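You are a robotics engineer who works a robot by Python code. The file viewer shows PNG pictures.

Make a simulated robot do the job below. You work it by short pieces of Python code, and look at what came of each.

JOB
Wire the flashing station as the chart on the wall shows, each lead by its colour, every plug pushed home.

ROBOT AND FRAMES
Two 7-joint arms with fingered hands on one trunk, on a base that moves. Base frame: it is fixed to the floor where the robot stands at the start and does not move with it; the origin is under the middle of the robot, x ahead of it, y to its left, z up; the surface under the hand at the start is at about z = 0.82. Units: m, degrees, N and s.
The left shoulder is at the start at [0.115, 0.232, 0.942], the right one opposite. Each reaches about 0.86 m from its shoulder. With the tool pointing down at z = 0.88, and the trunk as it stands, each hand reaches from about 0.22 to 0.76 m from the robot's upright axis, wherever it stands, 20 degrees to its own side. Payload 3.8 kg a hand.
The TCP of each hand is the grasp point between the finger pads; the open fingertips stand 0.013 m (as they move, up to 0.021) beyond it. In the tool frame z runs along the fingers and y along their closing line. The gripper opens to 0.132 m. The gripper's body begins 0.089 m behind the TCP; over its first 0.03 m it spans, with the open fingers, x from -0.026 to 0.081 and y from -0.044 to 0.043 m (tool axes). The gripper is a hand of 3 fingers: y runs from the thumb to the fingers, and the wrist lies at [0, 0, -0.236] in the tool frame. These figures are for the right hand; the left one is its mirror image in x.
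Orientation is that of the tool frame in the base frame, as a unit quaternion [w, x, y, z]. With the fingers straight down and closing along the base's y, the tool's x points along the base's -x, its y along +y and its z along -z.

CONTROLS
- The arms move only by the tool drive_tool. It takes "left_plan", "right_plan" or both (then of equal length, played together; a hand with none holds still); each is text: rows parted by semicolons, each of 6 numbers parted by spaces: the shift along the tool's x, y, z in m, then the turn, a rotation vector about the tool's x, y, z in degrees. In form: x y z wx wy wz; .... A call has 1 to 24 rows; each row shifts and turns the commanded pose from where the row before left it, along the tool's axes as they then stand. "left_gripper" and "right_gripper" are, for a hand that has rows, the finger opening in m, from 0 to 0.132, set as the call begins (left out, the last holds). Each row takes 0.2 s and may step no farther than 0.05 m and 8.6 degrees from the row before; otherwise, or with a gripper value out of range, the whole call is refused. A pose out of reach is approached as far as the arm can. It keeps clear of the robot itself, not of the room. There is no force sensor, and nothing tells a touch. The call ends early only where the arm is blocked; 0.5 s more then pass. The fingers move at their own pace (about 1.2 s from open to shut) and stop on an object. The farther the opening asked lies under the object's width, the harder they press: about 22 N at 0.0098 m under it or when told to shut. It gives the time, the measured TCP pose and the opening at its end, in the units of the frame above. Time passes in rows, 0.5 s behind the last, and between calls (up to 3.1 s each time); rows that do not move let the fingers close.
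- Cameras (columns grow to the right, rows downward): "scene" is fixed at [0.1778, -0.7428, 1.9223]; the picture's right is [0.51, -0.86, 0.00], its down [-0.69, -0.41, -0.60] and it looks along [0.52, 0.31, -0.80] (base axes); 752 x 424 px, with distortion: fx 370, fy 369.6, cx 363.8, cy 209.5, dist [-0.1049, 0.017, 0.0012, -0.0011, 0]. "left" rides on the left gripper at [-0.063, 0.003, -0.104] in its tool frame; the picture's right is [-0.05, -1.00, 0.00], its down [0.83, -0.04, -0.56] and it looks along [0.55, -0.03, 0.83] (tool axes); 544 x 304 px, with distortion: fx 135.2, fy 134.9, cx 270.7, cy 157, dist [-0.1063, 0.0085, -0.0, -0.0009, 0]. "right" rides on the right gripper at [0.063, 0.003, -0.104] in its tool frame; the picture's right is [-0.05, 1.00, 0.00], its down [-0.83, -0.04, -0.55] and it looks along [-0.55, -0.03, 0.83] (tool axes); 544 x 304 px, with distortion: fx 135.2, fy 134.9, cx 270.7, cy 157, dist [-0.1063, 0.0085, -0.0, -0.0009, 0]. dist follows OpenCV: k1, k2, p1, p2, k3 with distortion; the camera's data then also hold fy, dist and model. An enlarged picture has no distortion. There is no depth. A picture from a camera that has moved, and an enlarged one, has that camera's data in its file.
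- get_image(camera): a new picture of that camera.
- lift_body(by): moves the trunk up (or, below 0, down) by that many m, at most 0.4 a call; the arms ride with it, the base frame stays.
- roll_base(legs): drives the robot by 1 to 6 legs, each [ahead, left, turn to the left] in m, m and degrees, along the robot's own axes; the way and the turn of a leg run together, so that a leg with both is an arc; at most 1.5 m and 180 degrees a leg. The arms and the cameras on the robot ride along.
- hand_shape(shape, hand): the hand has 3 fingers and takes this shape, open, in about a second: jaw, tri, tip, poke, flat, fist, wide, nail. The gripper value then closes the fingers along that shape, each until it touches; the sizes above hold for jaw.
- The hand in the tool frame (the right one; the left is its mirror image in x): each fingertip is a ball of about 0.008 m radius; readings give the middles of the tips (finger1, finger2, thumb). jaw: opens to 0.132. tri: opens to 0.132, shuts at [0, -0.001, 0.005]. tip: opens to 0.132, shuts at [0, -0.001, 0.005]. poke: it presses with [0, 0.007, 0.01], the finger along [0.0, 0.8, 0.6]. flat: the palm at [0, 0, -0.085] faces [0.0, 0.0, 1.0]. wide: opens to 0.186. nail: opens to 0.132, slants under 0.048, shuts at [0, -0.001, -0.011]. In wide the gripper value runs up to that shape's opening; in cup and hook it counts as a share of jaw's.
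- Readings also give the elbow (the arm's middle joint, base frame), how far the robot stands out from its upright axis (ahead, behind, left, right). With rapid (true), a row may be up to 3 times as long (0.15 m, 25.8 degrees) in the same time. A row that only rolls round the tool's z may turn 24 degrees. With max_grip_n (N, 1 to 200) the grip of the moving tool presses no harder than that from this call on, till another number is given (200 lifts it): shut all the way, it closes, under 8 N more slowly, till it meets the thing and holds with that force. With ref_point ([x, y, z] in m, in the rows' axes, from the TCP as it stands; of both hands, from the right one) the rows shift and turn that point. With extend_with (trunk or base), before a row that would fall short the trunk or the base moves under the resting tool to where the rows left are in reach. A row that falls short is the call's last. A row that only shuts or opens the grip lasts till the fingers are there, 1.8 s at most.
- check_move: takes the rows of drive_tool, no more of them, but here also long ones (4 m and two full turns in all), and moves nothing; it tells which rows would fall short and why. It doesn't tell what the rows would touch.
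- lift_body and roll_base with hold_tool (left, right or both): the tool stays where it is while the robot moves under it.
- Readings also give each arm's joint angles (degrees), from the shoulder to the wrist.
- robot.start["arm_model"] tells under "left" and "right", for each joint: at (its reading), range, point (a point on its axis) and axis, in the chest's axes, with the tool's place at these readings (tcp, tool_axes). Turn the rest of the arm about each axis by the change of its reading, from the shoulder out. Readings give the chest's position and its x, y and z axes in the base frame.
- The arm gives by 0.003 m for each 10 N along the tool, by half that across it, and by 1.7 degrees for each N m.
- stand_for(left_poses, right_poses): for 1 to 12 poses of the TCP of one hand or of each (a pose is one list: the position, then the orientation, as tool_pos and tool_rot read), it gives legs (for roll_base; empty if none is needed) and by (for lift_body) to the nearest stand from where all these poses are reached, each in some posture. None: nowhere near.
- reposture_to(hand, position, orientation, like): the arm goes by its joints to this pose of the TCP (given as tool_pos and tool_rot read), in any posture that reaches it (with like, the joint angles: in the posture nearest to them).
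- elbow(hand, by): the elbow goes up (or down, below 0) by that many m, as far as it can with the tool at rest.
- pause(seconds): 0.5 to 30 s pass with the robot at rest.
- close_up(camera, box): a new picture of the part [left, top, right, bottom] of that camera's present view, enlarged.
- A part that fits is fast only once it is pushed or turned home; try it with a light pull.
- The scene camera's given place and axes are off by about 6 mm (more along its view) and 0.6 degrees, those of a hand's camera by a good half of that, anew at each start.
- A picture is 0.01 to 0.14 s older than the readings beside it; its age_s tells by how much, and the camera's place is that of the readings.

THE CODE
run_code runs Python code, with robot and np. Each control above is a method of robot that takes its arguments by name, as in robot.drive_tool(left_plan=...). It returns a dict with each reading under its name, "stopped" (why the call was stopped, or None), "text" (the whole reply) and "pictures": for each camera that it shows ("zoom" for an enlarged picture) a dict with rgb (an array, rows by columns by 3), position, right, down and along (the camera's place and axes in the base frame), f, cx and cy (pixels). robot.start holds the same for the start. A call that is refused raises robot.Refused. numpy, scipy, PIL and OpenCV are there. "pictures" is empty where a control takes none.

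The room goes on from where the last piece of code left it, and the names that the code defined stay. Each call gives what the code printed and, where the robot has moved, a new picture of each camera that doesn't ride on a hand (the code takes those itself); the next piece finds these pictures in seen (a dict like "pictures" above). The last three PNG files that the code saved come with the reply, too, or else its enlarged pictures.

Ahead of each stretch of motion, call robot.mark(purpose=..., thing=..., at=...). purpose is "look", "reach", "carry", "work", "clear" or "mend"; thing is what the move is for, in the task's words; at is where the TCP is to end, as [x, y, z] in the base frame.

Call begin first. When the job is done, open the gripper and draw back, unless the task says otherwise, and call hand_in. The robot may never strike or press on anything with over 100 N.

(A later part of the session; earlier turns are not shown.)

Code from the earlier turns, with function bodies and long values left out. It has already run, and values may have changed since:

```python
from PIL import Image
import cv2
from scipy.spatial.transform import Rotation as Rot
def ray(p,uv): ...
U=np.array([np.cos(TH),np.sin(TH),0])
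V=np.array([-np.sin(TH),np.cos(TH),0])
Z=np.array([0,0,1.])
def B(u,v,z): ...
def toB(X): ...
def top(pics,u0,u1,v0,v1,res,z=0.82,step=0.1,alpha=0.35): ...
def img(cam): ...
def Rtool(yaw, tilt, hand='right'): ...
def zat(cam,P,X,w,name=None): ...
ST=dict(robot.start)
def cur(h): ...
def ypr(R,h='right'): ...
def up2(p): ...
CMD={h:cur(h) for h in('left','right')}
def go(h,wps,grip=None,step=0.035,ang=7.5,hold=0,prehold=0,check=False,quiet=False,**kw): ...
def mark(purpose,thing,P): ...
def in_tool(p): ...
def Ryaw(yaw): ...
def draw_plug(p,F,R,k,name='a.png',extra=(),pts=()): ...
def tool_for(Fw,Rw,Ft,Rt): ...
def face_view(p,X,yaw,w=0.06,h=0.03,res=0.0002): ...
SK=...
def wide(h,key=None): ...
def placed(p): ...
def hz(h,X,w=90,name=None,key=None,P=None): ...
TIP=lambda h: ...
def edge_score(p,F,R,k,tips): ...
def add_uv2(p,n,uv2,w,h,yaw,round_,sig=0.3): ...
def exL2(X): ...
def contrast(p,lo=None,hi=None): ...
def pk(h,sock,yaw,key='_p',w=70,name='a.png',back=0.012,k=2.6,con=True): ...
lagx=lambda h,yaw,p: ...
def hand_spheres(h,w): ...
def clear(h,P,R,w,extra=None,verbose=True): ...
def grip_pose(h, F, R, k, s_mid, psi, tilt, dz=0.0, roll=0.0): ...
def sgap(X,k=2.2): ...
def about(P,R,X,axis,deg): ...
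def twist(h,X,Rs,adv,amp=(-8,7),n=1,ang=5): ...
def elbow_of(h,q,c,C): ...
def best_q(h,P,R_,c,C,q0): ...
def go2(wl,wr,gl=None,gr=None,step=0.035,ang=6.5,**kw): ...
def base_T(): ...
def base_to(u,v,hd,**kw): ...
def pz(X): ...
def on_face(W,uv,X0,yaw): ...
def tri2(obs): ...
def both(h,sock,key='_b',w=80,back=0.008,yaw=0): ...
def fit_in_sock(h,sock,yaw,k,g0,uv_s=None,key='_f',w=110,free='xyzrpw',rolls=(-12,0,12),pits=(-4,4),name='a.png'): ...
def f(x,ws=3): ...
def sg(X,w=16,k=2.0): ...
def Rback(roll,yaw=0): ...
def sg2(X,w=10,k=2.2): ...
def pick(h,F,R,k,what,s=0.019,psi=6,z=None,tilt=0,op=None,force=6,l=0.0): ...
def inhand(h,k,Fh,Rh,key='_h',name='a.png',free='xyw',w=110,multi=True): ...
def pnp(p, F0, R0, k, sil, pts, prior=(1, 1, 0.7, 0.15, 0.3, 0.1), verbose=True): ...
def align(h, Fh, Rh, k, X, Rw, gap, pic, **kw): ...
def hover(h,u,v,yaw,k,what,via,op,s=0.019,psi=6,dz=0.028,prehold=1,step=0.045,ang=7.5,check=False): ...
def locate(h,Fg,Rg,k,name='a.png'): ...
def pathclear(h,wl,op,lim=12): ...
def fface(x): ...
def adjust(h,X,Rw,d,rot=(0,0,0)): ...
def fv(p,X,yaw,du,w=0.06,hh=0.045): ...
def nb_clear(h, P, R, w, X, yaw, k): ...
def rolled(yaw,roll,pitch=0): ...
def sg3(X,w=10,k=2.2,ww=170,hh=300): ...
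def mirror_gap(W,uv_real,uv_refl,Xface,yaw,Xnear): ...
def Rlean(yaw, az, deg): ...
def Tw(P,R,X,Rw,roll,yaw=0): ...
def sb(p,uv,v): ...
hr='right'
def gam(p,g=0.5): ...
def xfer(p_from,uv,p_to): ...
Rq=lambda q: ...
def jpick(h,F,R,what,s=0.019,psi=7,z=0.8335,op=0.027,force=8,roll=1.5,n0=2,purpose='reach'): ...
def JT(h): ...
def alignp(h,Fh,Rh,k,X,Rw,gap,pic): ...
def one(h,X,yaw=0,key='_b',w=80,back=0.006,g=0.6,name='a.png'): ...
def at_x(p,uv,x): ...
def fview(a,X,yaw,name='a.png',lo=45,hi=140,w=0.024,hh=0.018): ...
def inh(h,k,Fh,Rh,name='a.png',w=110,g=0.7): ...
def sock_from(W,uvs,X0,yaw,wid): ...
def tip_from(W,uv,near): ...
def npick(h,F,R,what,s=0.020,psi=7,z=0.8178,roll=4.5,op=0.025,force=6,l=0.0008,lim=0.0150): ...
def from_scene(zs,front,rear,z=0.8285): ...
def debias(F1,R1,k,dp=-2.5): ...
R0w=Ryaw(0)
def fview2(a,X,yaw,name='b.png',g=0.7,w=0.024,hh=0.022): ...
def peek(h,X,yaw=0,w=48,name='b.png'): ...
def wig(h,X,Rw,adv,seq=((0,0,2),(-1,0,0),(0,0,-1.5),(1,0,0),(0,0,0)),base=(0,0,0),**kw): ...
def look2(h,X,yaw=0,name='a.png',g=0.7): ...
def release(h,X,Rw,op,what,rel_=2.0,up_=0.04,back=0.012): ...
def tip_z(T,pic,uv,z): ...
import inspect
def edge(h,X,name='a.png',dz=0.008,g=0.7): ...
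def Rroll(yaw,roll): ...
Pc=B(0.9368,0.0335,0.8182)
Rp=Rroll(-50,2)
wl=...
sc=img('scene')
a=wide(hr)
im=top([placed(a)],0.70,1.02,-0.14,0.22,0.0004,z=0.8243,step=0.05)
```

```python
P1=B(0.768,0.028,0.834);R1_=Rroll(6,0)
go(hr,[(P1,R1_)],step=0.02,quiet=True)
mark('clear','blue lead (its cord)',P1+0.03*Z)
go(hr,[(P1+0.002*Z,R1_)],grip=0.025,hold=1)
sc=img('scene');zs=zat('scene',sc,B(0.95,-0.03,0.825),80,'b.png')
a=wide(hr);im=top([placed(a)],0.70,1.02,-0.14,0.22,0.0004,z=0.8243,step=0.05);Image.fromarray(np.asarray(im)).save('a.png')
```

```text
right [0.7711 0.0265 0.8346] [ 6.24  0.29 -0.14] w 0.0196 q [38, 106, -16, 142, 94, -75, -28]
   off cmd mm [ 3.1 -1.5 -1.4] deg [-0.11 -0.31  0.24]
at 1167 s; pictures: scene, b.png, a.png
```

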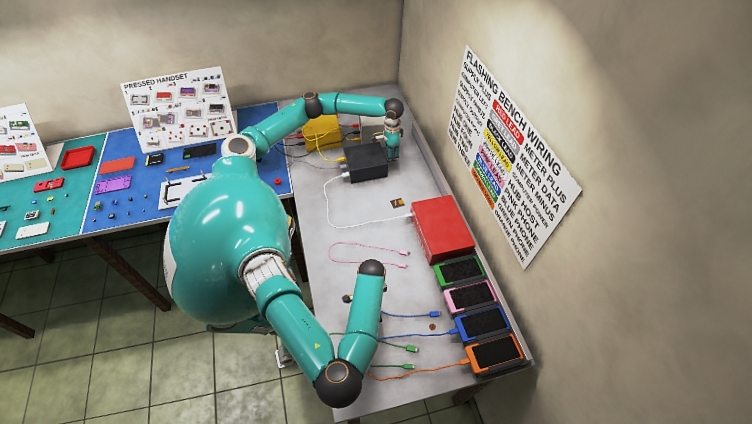

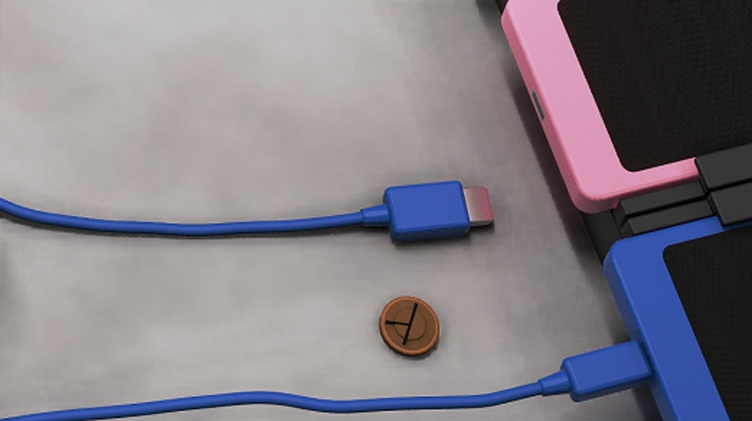

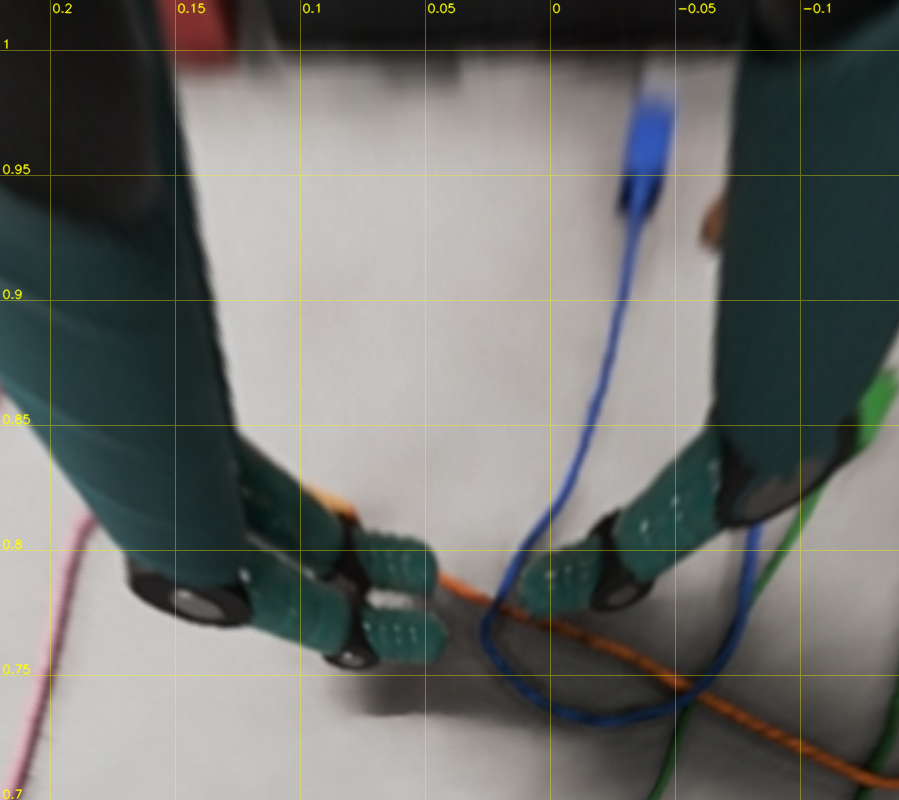

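```python
u,v,yaw=from_scene(zs,(463,203),(388,208));print(u,v,yaw)
F,R=hover(hr,u,v,yaw,'A','blue lead, big plug',[(B(0.785,0.025,0.852),Rroll(5,0)),(B(0.88,-0.015,0.865),Rroll(0,0))],0.025,s=0.0195,psi=6.5,prehold=0)
```

```text
0.9551205156996696 -0.039944924221926296 -9.91495477061828
right [ 0.9499 -0.0397  0.8457] [-3.02 -0.25  0.27] w 0.023 q [59, 84, -25, 101, 87, -96, -48]
   off cmd mm [ 1.1 -0.8 -0.8] deg [0.28 0.23 0.4 ]
score 4.96 fit {'x': np.float64(-0.02), 'y': np.float64(0.0), 'w': np.float64(0.01)} n 80 rms 0.43
[ 0.9692 -0.0389  0.825 ] -7.8
at 1171 s; pictures: scene, a.png
```

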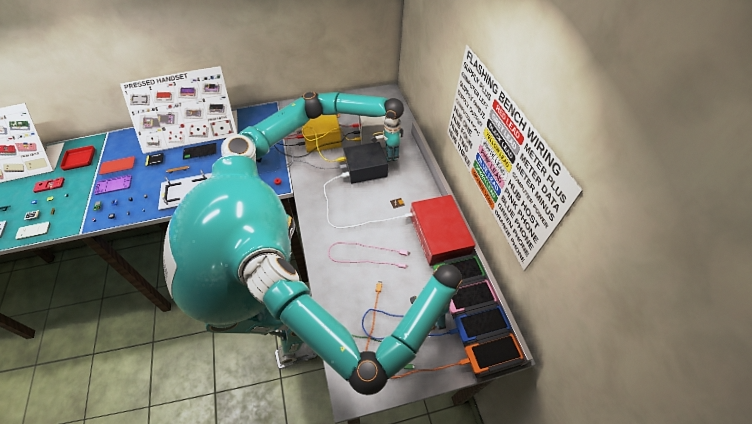

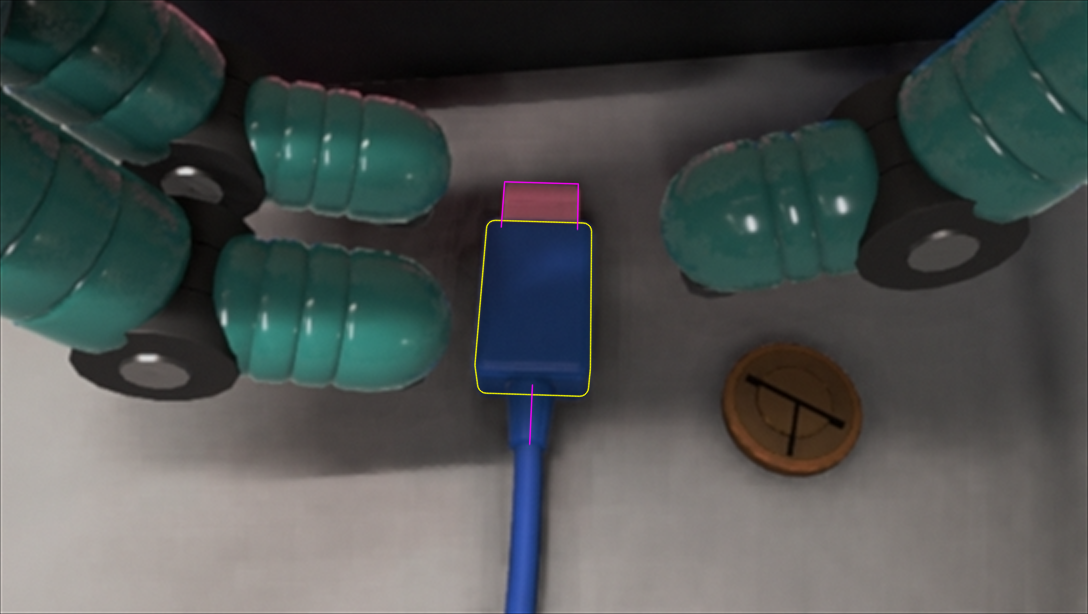

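```python
print([ (j['range']) for j in robot.start['arm_model']['right']['joints']] if 'joints' in robot.start['arm_model']['right'] else robot.start['arm_model']['right'])
w=npick(hr,F+np.array(-0.0006*U+0.0006*V),R,'blue lead, big plug',s=0.0195,psi=6.5,z=0.8176,roll=2.5,op=0.0225,force=6)
a=hz(hr,TIP(hr),130,'a.png','_h')
```

```text
{'at': [162.93, 78.41, -92.89, 77.85, -64.2, 115.16, 126.52], 'range': [[-66.0, 170.0], [-23.0, 147.0], [-147.0, 147.0], [2.0, 144.0], [-164.0, 164.0], [-115.0, 115.0], [-172.0, 172.0]], 'point': [[0.02, -0.1739, 0.0], [0.026, -0.2311, 0.0381], [0.0397, -0.299, 0.1057], [0.0806, -0.4365, 0.2824], [0.114, -0.4098, 0.3725], [0.1804, -0.3008, 0.5295], [0.2133, -0.3008, 0.4854]], 'axis': [[0.0, -0.9553, 0.2955], [0.9559, -0.0867, -0.2805], [0.1413, -0.7014, 0.6986], [-0.9418, 0.1223, 0.3133], [0.3281, 0.5389, 0.7759], [-0.4765, 0.8036, -0.3567], [0.5988, -0.0005, -0.8009]], 'slides': [False, False, False, False, False, False, False], 'tcp': [0.3219, -0.3009, 0.3402], 'tool_axes': [[-0.8009, -0.0001, -0.5988], [0.0002, 1.0, -0.0005], [0.5988, -0.0005, -0.8009]]}
{}
right [ 0.9516 -0.0364  0.817 ] [-0.79  0.68  2.78] w 0.024 q [55, 83, -25, 100, 86, -91, -51]
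   off cmd mm [ 2.3 -1.2 -0.6] deg [ 0.29 -0.4   0.51]
0.0146 [[12.6, 14.6, -12.0], [-11.7, 12.7, -11.0], [-0.7, -16.5, -13.6]]
at 1175 s; pictures: scene, a.png
```

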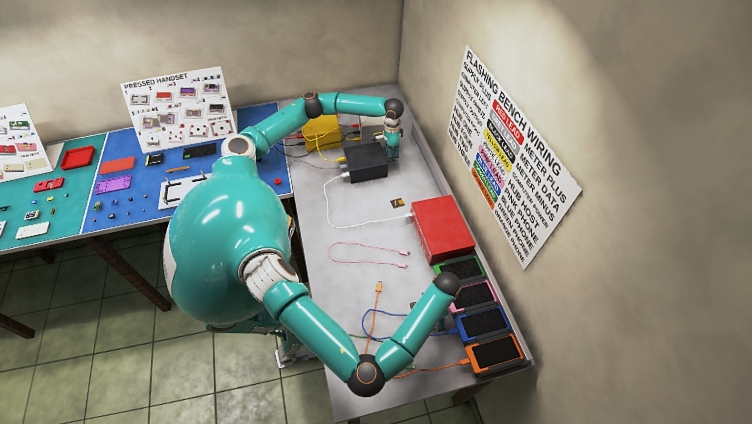

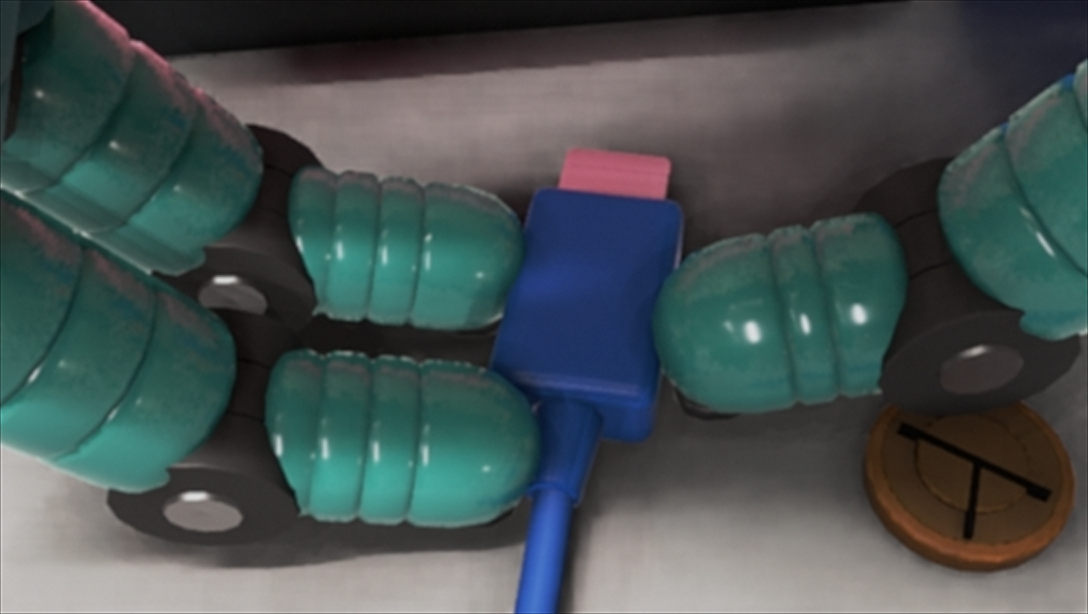

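```python
Pm,Rm_=cur(hr);Fh0=Rm_.T@(F-Pm);Rh0=Rm_.T@R
F1,R1=inhand(hr,'A',Fh0,Rh0,name=None)
X=SK['h4']+0.003*V
Pt,Rt=tool_for(X-(0.009+0.008)*U+0.001*Z,R0w,F1,R1)
print(toB(Pt).round(4),ypr(Rt,hr))
P0,R0=CMD[hr]
wl=[(P0+0.008*Z,R0),(P0+0.016*Z,R0),(P0+0.035*Z-0.002*U,R0),(B(0.945,0.03,0.868),Rt),(B(0.945,0.12,0.866),Rt),(Pt-0.004*U+0.002*Z,Rt),(Pt,Rt)]
pathclear(hr,wl,0.0146,lim=8);go(hr,wl,step=0.03,check=True)
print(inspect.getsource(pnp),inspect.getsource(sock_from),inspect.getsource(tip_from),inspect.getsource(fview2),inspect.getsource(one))
```

```text
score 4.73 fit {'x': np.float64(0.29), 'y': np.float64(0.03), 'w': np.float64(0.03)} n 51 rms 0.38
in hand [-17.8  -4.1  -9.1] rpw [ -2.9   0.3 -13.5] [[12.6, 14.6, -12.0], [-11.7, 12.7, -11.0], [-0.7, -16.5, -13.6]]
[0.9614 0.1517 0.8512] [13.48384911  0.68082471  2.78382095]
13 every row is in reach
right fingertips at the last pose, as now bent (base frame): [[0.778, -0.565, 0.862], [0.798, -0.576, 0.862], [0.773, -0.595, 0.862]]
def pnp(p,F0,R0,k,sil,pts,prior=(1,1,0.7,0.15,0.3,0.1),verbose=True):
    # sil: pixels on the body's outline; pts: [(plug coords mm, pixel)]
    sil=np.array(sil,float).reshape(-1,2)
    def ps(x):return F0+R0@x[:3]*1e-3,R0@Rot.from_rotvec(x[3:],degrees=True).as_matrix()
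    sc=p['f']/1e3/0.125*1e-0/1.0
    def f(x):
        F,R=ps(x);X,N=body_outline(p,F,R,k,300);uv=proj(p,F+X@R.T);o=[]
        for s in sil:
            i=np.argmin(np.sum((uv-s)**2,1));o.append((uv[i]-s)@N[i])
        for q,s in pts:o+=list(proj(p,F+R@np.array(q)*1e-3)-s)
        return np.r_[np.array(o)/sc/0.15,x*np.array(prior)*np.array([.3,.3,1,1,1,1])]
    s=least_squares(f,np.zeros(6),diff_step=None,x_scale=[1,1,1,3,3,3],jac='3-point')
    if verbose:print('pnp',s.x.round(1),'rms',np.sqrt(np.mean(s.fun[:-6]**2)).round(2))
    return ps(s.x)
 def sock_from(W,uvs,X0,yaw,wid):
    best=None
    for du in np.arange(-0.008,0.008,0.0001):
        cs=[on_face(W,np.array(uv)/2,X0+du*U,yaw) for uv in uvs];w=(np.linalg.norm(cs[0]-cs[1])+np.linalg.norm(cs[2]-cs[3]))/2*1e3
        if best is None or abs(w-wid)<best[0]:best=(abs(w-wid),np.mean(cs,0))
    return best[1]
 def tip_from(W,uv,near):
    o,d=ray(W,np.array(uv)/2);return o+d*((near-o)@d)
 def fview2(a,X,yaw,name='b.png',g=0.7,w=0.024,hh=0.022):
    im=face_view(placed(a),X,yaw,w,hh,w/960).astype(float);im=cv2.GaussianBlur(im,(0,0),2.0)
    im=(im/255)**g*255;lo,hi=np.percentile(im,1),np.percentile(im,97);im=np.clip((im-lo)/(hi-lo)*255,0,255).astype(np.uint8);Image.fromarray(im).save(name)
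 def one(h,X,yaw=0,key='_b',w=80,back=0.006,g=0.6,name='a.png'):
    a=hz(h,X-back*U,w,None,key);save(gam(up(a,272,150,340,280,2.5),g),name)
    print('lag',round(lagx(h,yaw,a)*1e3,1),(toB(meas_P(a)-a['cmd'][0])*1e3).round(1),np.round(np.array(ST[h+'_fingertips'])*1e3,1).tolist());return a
at 1179 s; pictures: scene, 1740_zoom.png
```

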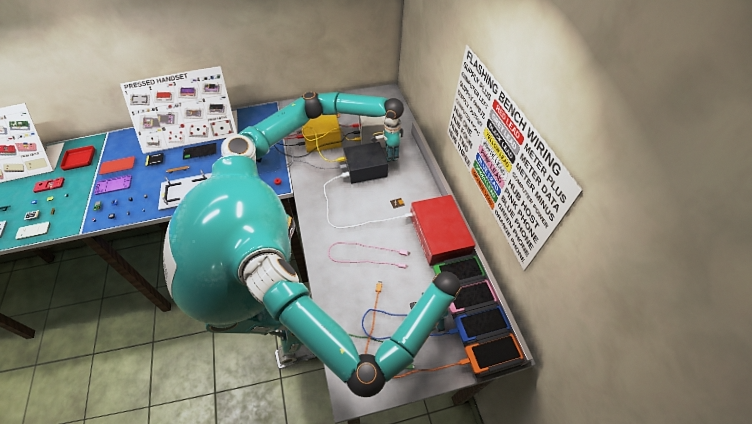

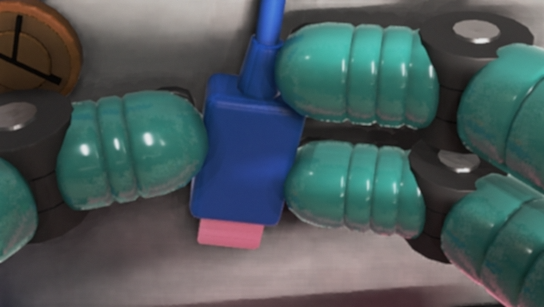

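```python
clear(hr,Pt+0.017*U,Rt,0.0146)
mark('carry','blue lead, big plug to HUB FOUR',Pt)
go(hr,wl,step=0.03,ang=5)
F1,R1=inhand(hr,'A',F1,R1,name=None)
a=hz(hr,X-0.014*U,120,'a.png','_z');W=placed(a)
```

```text
{'hub': (np.float64(2.1), [-12.0, 15.0, -11.0]), 'phones': (np.float64(0.0), [0.0, -37.0, -20.0])}
right [0.9638 0.1501 0.85  ] [13.94  0.69  3.05] w 0.0116 q [84, 63, -44, 100, 83, -100, -42]
   off cmd mm [ 2.4 -1.5 -1.2] deg [0.26 0.06 0.46]
score 4.89 fit {'x': np.float64(0.01), 'y': np.float64(-0.0), 'w': np.float64(0.06)} n 49 rms 0.41
in hand [-18.   -3.8  -9.1] rpw [ -2.8   0.4 -11.7] [[12.0, 12.0, -11.2], [-11.7, 12.7, -11.0], [0.0, -16.4, -12.0]]
at 1186 s; pictures: scene, a.png
```

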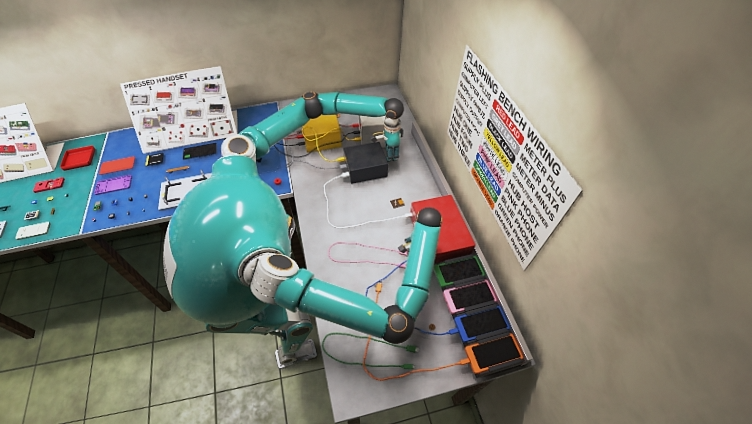

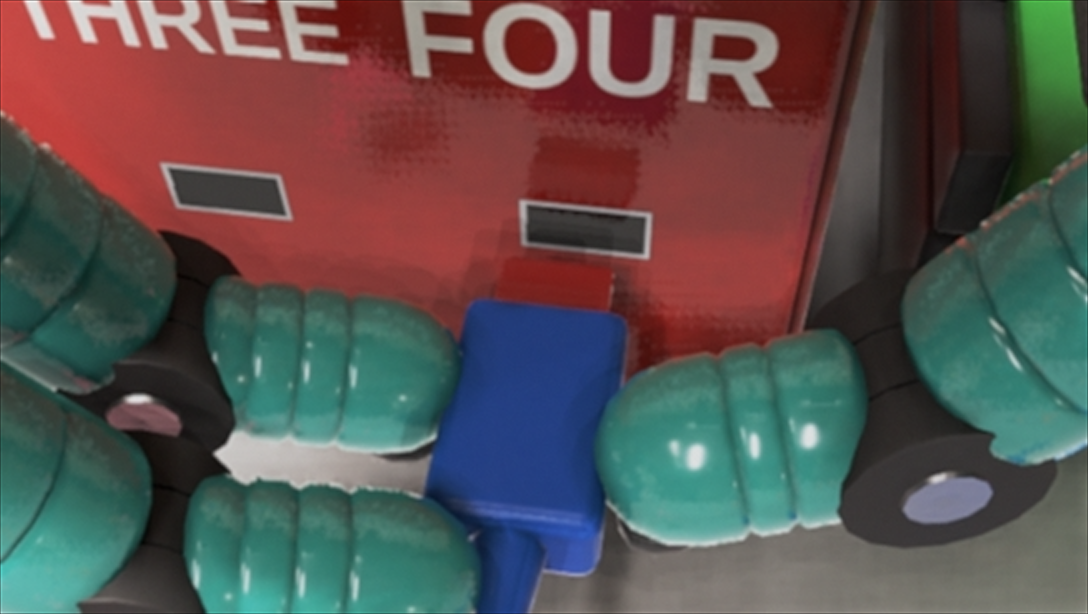

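```python
Xs=sock_from(W,[(520,200),(652,212),(521,247),(649,259)],X,0,14.39);print('sock',toB(Xs).round(4))
Xs3=sock_from(W,[(161,162),(285,174),(174,209),(292,221)],SK['h3'],0,14.39);print('sock3',toB(Xs3).round(4))
T=in_tool(a)
sil=np.array([(490,301),(550,306),(605,312),(626,335),(624,365),(465,320),(461,340),(434,465),(428,490),(602,530),(598,560)])/2
F2,R2=pnp(T,F1,R1,'A',sil,[((9,5.6,1.8),np.array((506,258))/2),((9,-5.6,1.8),np.array((610,265))/2)])
print((F2*1e3).round(1),Rot.from_matrix((Rtool(0,0,hr).T@Ryaw(0)).T@R2).as_rotvec(degrees=True).round(1))
Pc_,Rc_=a['cmd'];tip=Pc_+Rc_@(F2+R2@np.array([0.009,0,0]));print('tip-sock',(toB(tip-Xs)*1e3).round(1),'rot',Rot.from_matrix(R0w.T@Rc_@R2).as_rotvec(degrees=True).round(1))
draw_plug(up2(T),F2,R2,'A','b.png')
```

```text
sock [0.9942 0.1501 0.8598]
sock3 [0.9923 0.1904 0.8618]
pnp [ 1.   0.1 -1.7  1.3  3.1  0.9] rms 0.68
[-19.   -4.   -7.3] [ -1.2   3.3 -10.9]
tip-sock [-4.4  2.3 -2.5] rot [1.4 3.  3.1]
at 1186 s; pictures: b.png
```

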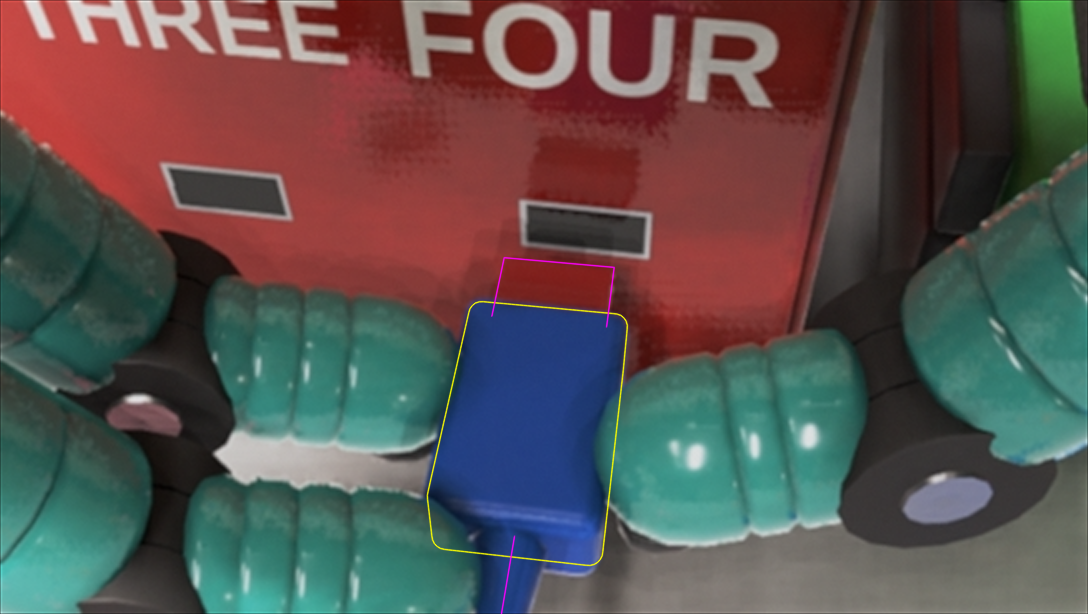

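```python
Image.fromarray(cv2.resize(np.asarray(gam(a,0.8)['rgb'])[40:180,220:360],None,fx=7,fy=7,interpolation=cv2.INTER_CUBIC)).save('a.png')
def mirror_fix(W,Xs,uv_tip,uv_mbase,l=0.009):
    o,d1=ray(W,np.array(uv_tip)/2);o,d2=ray(W,np.array(uv_mbase)/2)
    for g in np.arange(0,0.012,0.0005):
        p1=o+d1*(((Xs-o)@U-g)/(d1@U));p2=o+d2*(((Xs-o)@U+g+l)/(d2@U))
        print(round(g*1e3,1),(toB(p1-Xs)*1e3).round(1),(toB(p2-Xs)*1e3).round(1))
mirror_fix(W,Xs,(558,262),(588,140))
```

```text
0.0 [-0.   3.1 -5.4] [9.  1.1 4.8]
0.5 [-0.5  3.  -4.9] [9.5 1.2 4.4]
1.0 [-1.   2.9 -4.4] [10.   1.3  3.9]
1.5 [-1.5  2.8 -3.8] [10.5  1.3  3.5]
2.0 [-2.   2.7 -3.3] [11.   1.4  3.1]
2.5 [-2.5  2.6 -2.8] [11.5  1.5  2.7]
3.0 [-3.   2.5 -2.3] [12.   1.6  2.2]
3.5 [-3.5  2.4 -1.8] [12.5  1.6  1.8]
4.0 [-4.   2.3 -1.2] [13.   1.7  1.4]
4.5 [-4.5  2.2 -0.7] [13.5  1.8  1. ]
5.0 [-5.   2.1 -0.2] [14.   1.9  0.6]
5.5 [-5.5  2.   0.3] [14.5  1.9  0.1]
6.0 [-6.   1.9  0.8] [15.   2.  -0.3]
6.5 [-6.5  1.9  1.3] [15.5  2.1 -0.7]
7.0 [-7.   1.8  1.9] [16.   2.2 -1.1]
7.5 [-7.5  1.7  2.4] [16.5  2.2 -1.6]
8.0 [-8.   1.6  2.9] [17.   2.3 -2. ]
8.5 [-8.5  1.5  3.4] [17.5  2.4 -2.4]
9.0 [-9.   1.4  3.9] [18.   2.5 -2.8]
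9.5 [-9.5  1.3  4.4] [18.5  2.5 -3.3]
10.0 [-10.    1.2   5. ] [19.   2.6 -3.7]
10.5 [-10.5   1.1   5.5] [19.5  2.7 -4.1]
11.0 [-11.   1.   6.] [20.   2.8 -4.5]
11.5 [-11.5   0.9   6.5] [20.5  2.8 -4.9]
at 1186 s; pictures: a.png
```

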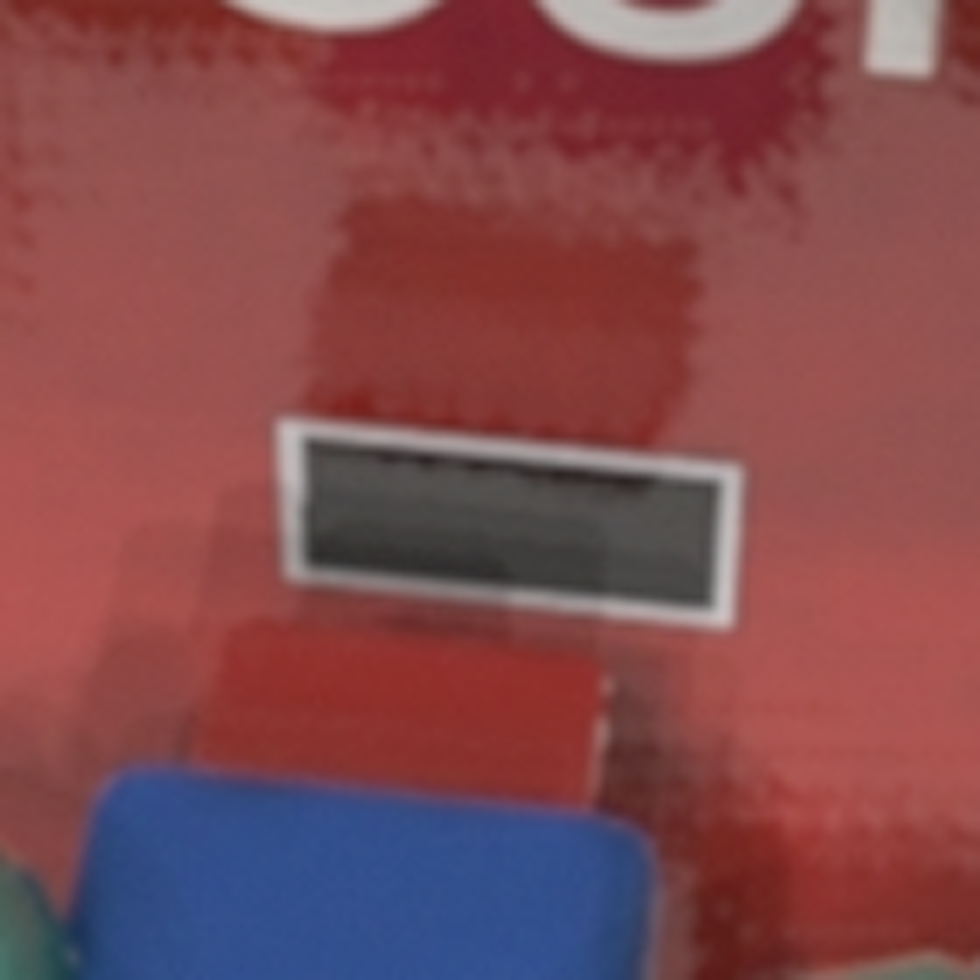

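```python
X=Xs.copy();SK['h4']=X.copy()
mark('work','blue lead, big plug into HUB FOUR',CMD[hr][0]+0.014*U)
go(hr,[adjust(hr,X,R0w,(1.5,-2.2,1.7),rot=(-0.8,0,-2.2)),adjust(hr,X,R0w,(4.2,-2.2,1.7),rot=(-0.8,0,-2.2))])
a=peek(hr,X,0)
```

```text
right [0.9667 0.1488 0.8517] [11.55  0.81  2.05] w 0.0116 q [85, 63, -44, 100, 83, -100, -40]
   off cmd mm [ 1.  -1.8 -1.2] deg [ 0.1  -0.29  0.26]
lag -1.1 [ 1.2 -0.8 -0.3] cam [-91. -11.  94.] [[12.0, 12.0, -11.2], [-11.7, 12.7, -11.0], [0.0, -16.4, -12.0]]
at 1189 s; pictures: scene, b.png
```

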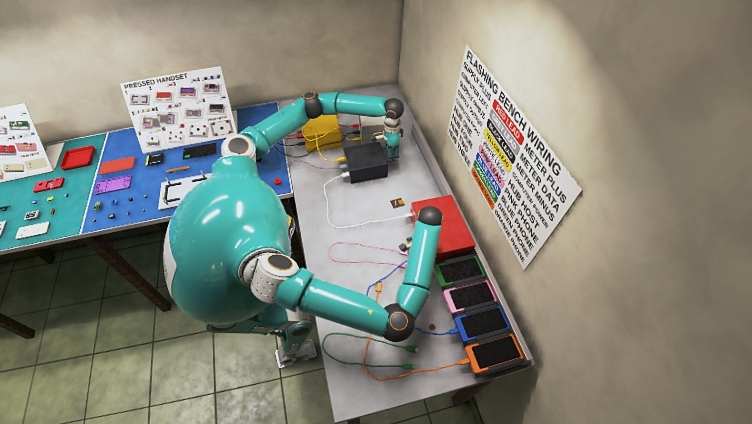

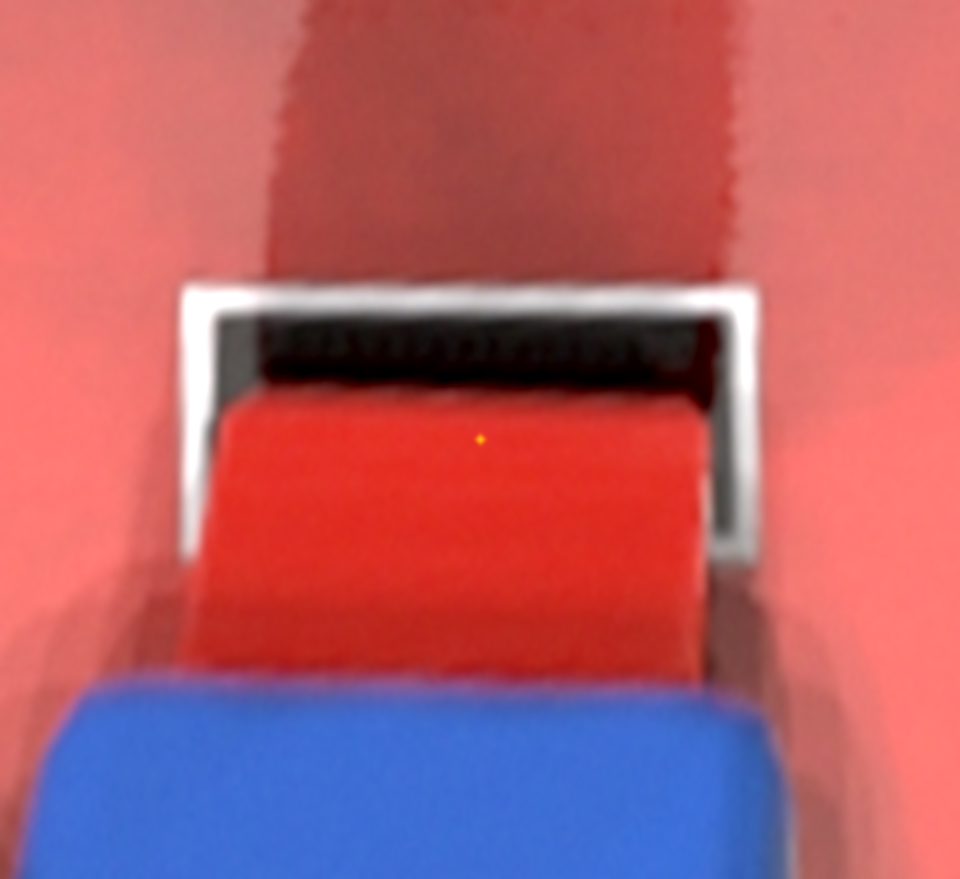

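```python
go(hr,[adjust(hr,X,R0w,(3.8,-0.1,-0.2),rot=(-0.5,0,0))])
a=peek(hr,X,0)
```

```text
right [0.9704 0.1498 0.8519] [11.68  0.37  1.55] w 0.0116 q [85, 62, -45, 98, 82, -101, -41]
   off cmd mm [ 0.9 -0.6 -0.8] deg [0.03 0.05 0.41]
lag -0.4 [-0.2 -1.2 -1. ] cam [-86. -11.  94.] [[12.0, 12.0, -11.2], [-11.7, 12.7, -11.0], [0.0, -16.4, -12.0]]
at 1193 s; pictures: scene, b.png
```

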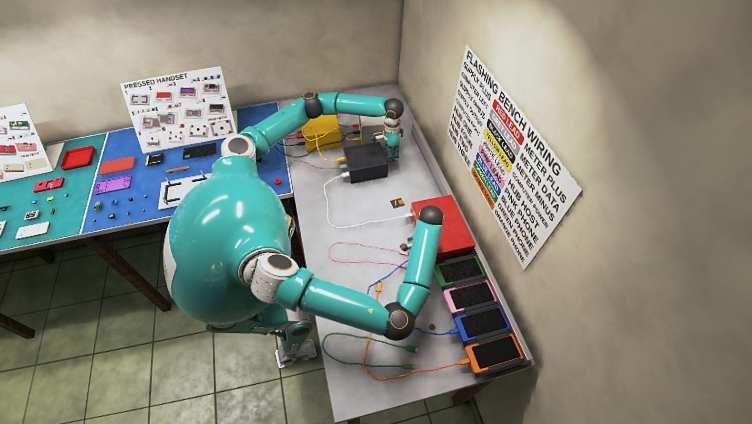

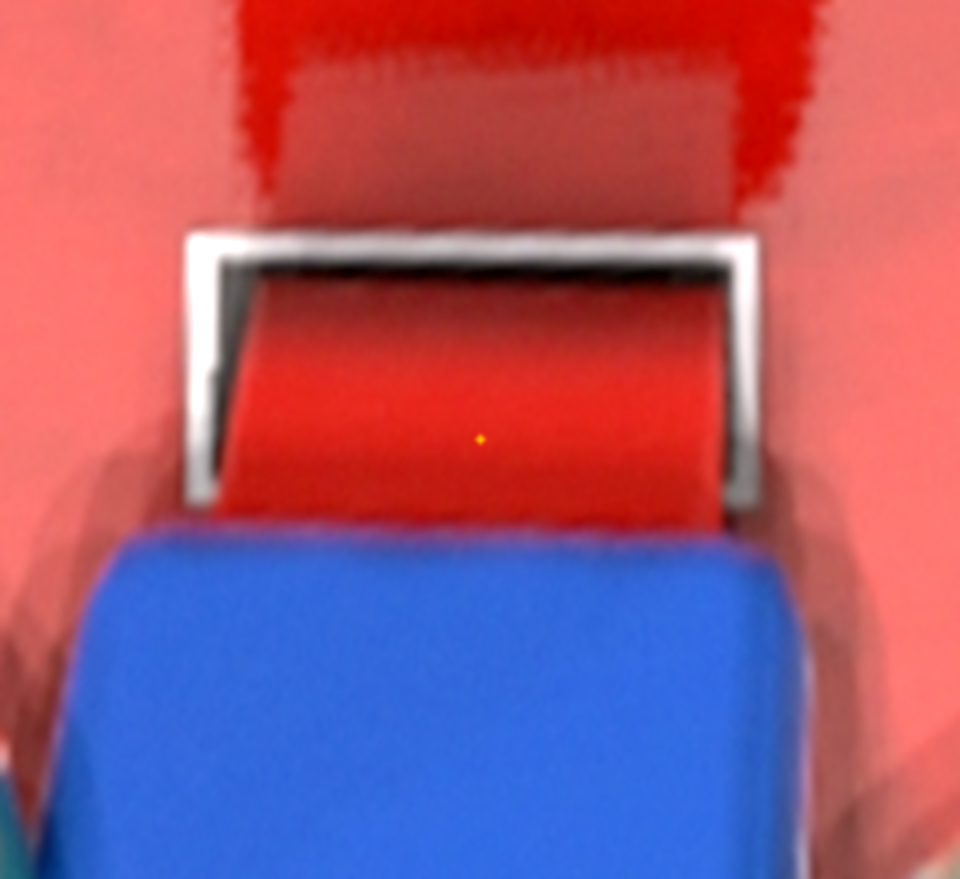

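```python
go(hr,[],grip=0.0,hold=1,max_grip_n=18,quiet=True)
wig(hr,X,R0w,7.5,base=(-0.3,0,0.5))
a=peek(hr,X+0.003*Z,0)
```

```text
right [0.973  0.1492 0.8523] [12.26  0.44  1.33] w 0.0087 q [86, 62, -45, 98, 82, -101, -42]
   off cmd mm [-4.  -0.9 -0.4] deg [ 0.13 -0.07  0.49]
lag 3.8 [-3.6 -0.7 -1.7] cam [-79. -11.  91.] [[12.0, 11.6, -12.1], [-11.9, 12.7, -10.1], [-0.1, -15.3, -11.7]]
at 1199 s; pictures: scene, b.png
```

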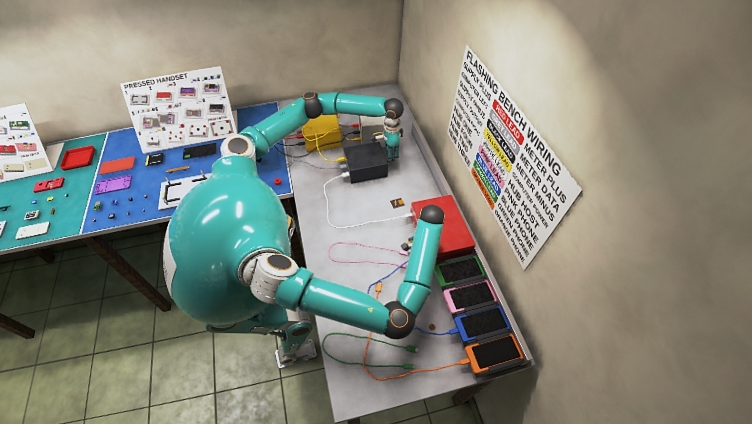

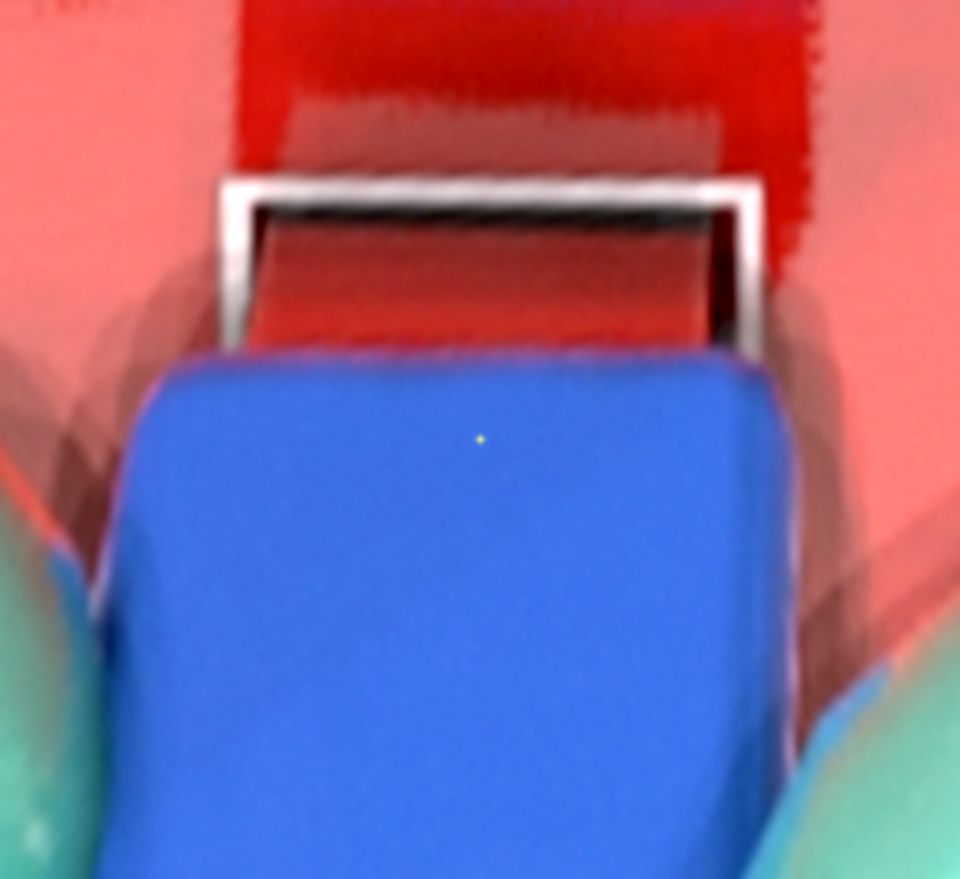

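```python
wig(hr,X,R0w,4.6,base=(-0.5,0,-0.7))
a=peek(hr,X+0.007*Z,0)
```

```text
right [0.9763 0.1493 0.8511] [11.53  0.17  1.01] w 0.0087 q [86, 61, -45, 96, 82, -102, -42]
   off cmd mm [-5.2 -1.  -1.6] deg [0.26 0.13 0.46]
lag 4.9 [-4.6  0.1 -0.5] cam [-74.  -9.  87.] [[12.0, 11.6, -12.1], [-11.9, 12.7, -10.1], [-0.1, -15.3, -11.7]]
at 1204 s; pictures: scene, b.png
```

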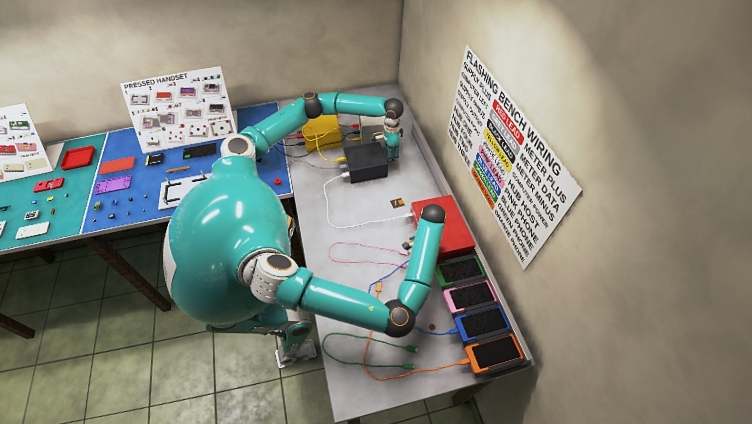

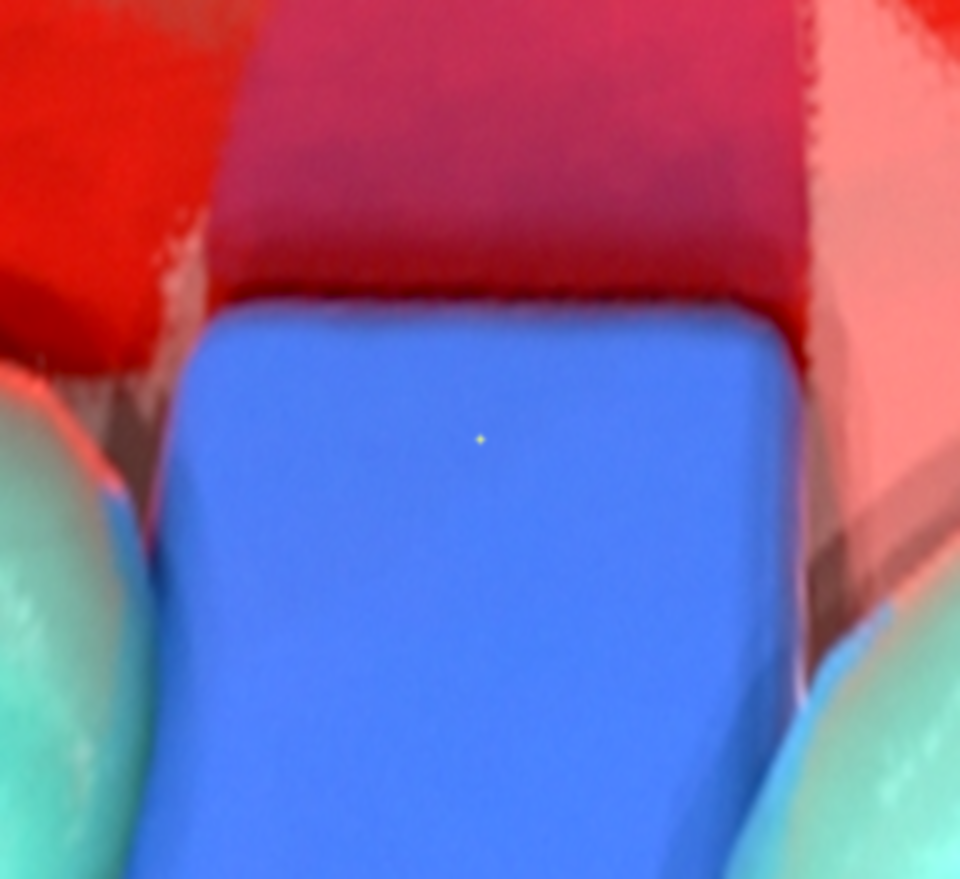

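```python
def lab(h,X,w=90):
    a=hz(h,X+0.012*Z,w,None,'_z');W=placed(a);W=dict(W);W['position']=W['position']+(cur(h)[0]-a['cmd'][0])@U*U
    im=face_view(W,X+0.0024*U+0.010*Z,0,0.022,0.030,0.00004);print('lag',round(lagx(h,0,a)*1e3,1));return (255*(im/255.)**0.7).astype(np.uint8)
i0=lab(hr,X)
wig(hr,X,R0w,1.3)
i1=lab(hr,X);Image.fromarray(np.hstack([i0,i1])).save('a.png')
```

```text
lag 4.9
right [0.9782 0.1495 0.8516] [11.42  0.16  0.65] w 0.0088 q [86, 61, -45, 96, 81, -102, -42]
   off cmd mm [-4.6 -0.8 -1.1] deg [-0.1   0.07  0.35]
lag 4.3
at 1210 s; pictures: scene, a.png
```

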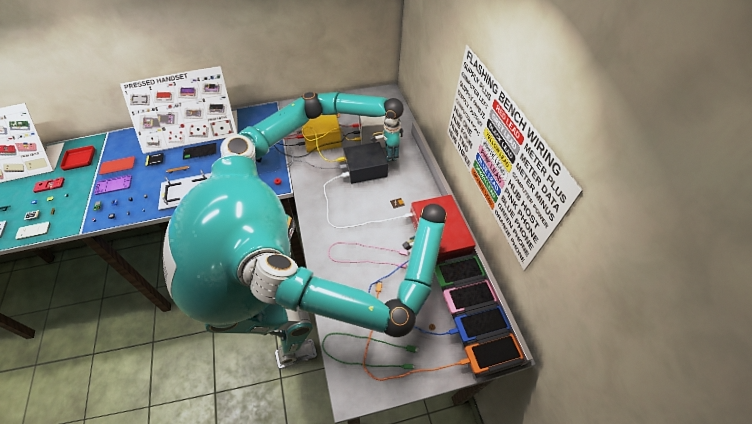

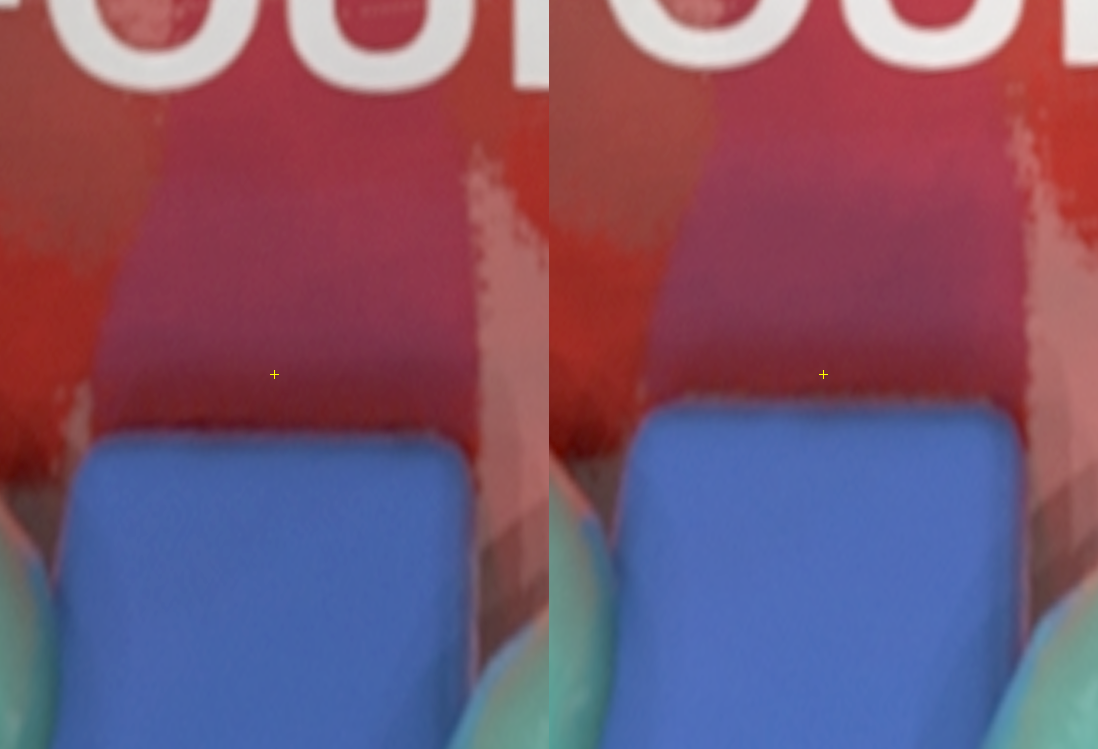

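```python
go(hr,[adjust(hr,X,R0w,(-8.8,0,0))],step=0.006)
i2=lab(hr,X);Image.fromarray(np.hstack([i1,i2])).save('a.png')
sc=img('scene');zs=zat('scene',sc,B(0.85,0.10,0.825),170,'b.png')
a=wide(hr);im=top([placed(a)],0.74,1.02,-0.02,0.30,0.0004,z=0.8243,step=0.05);Image.fromarray(np.asarray(im)).save('c.png')
```

```text
right [0.9786 0.1493 0.8517] [11.06  0.71  0.82] w 0.0087 q [86, 62, -45, 97, 81, -102, -41]
   off cmd mm [ 4.5 -1.  -1. ] deg [ 0.18 -0.43 -0.01]
lag -3.5
at 1217 s; pictures: scene, a.png, b.png, c.png
```

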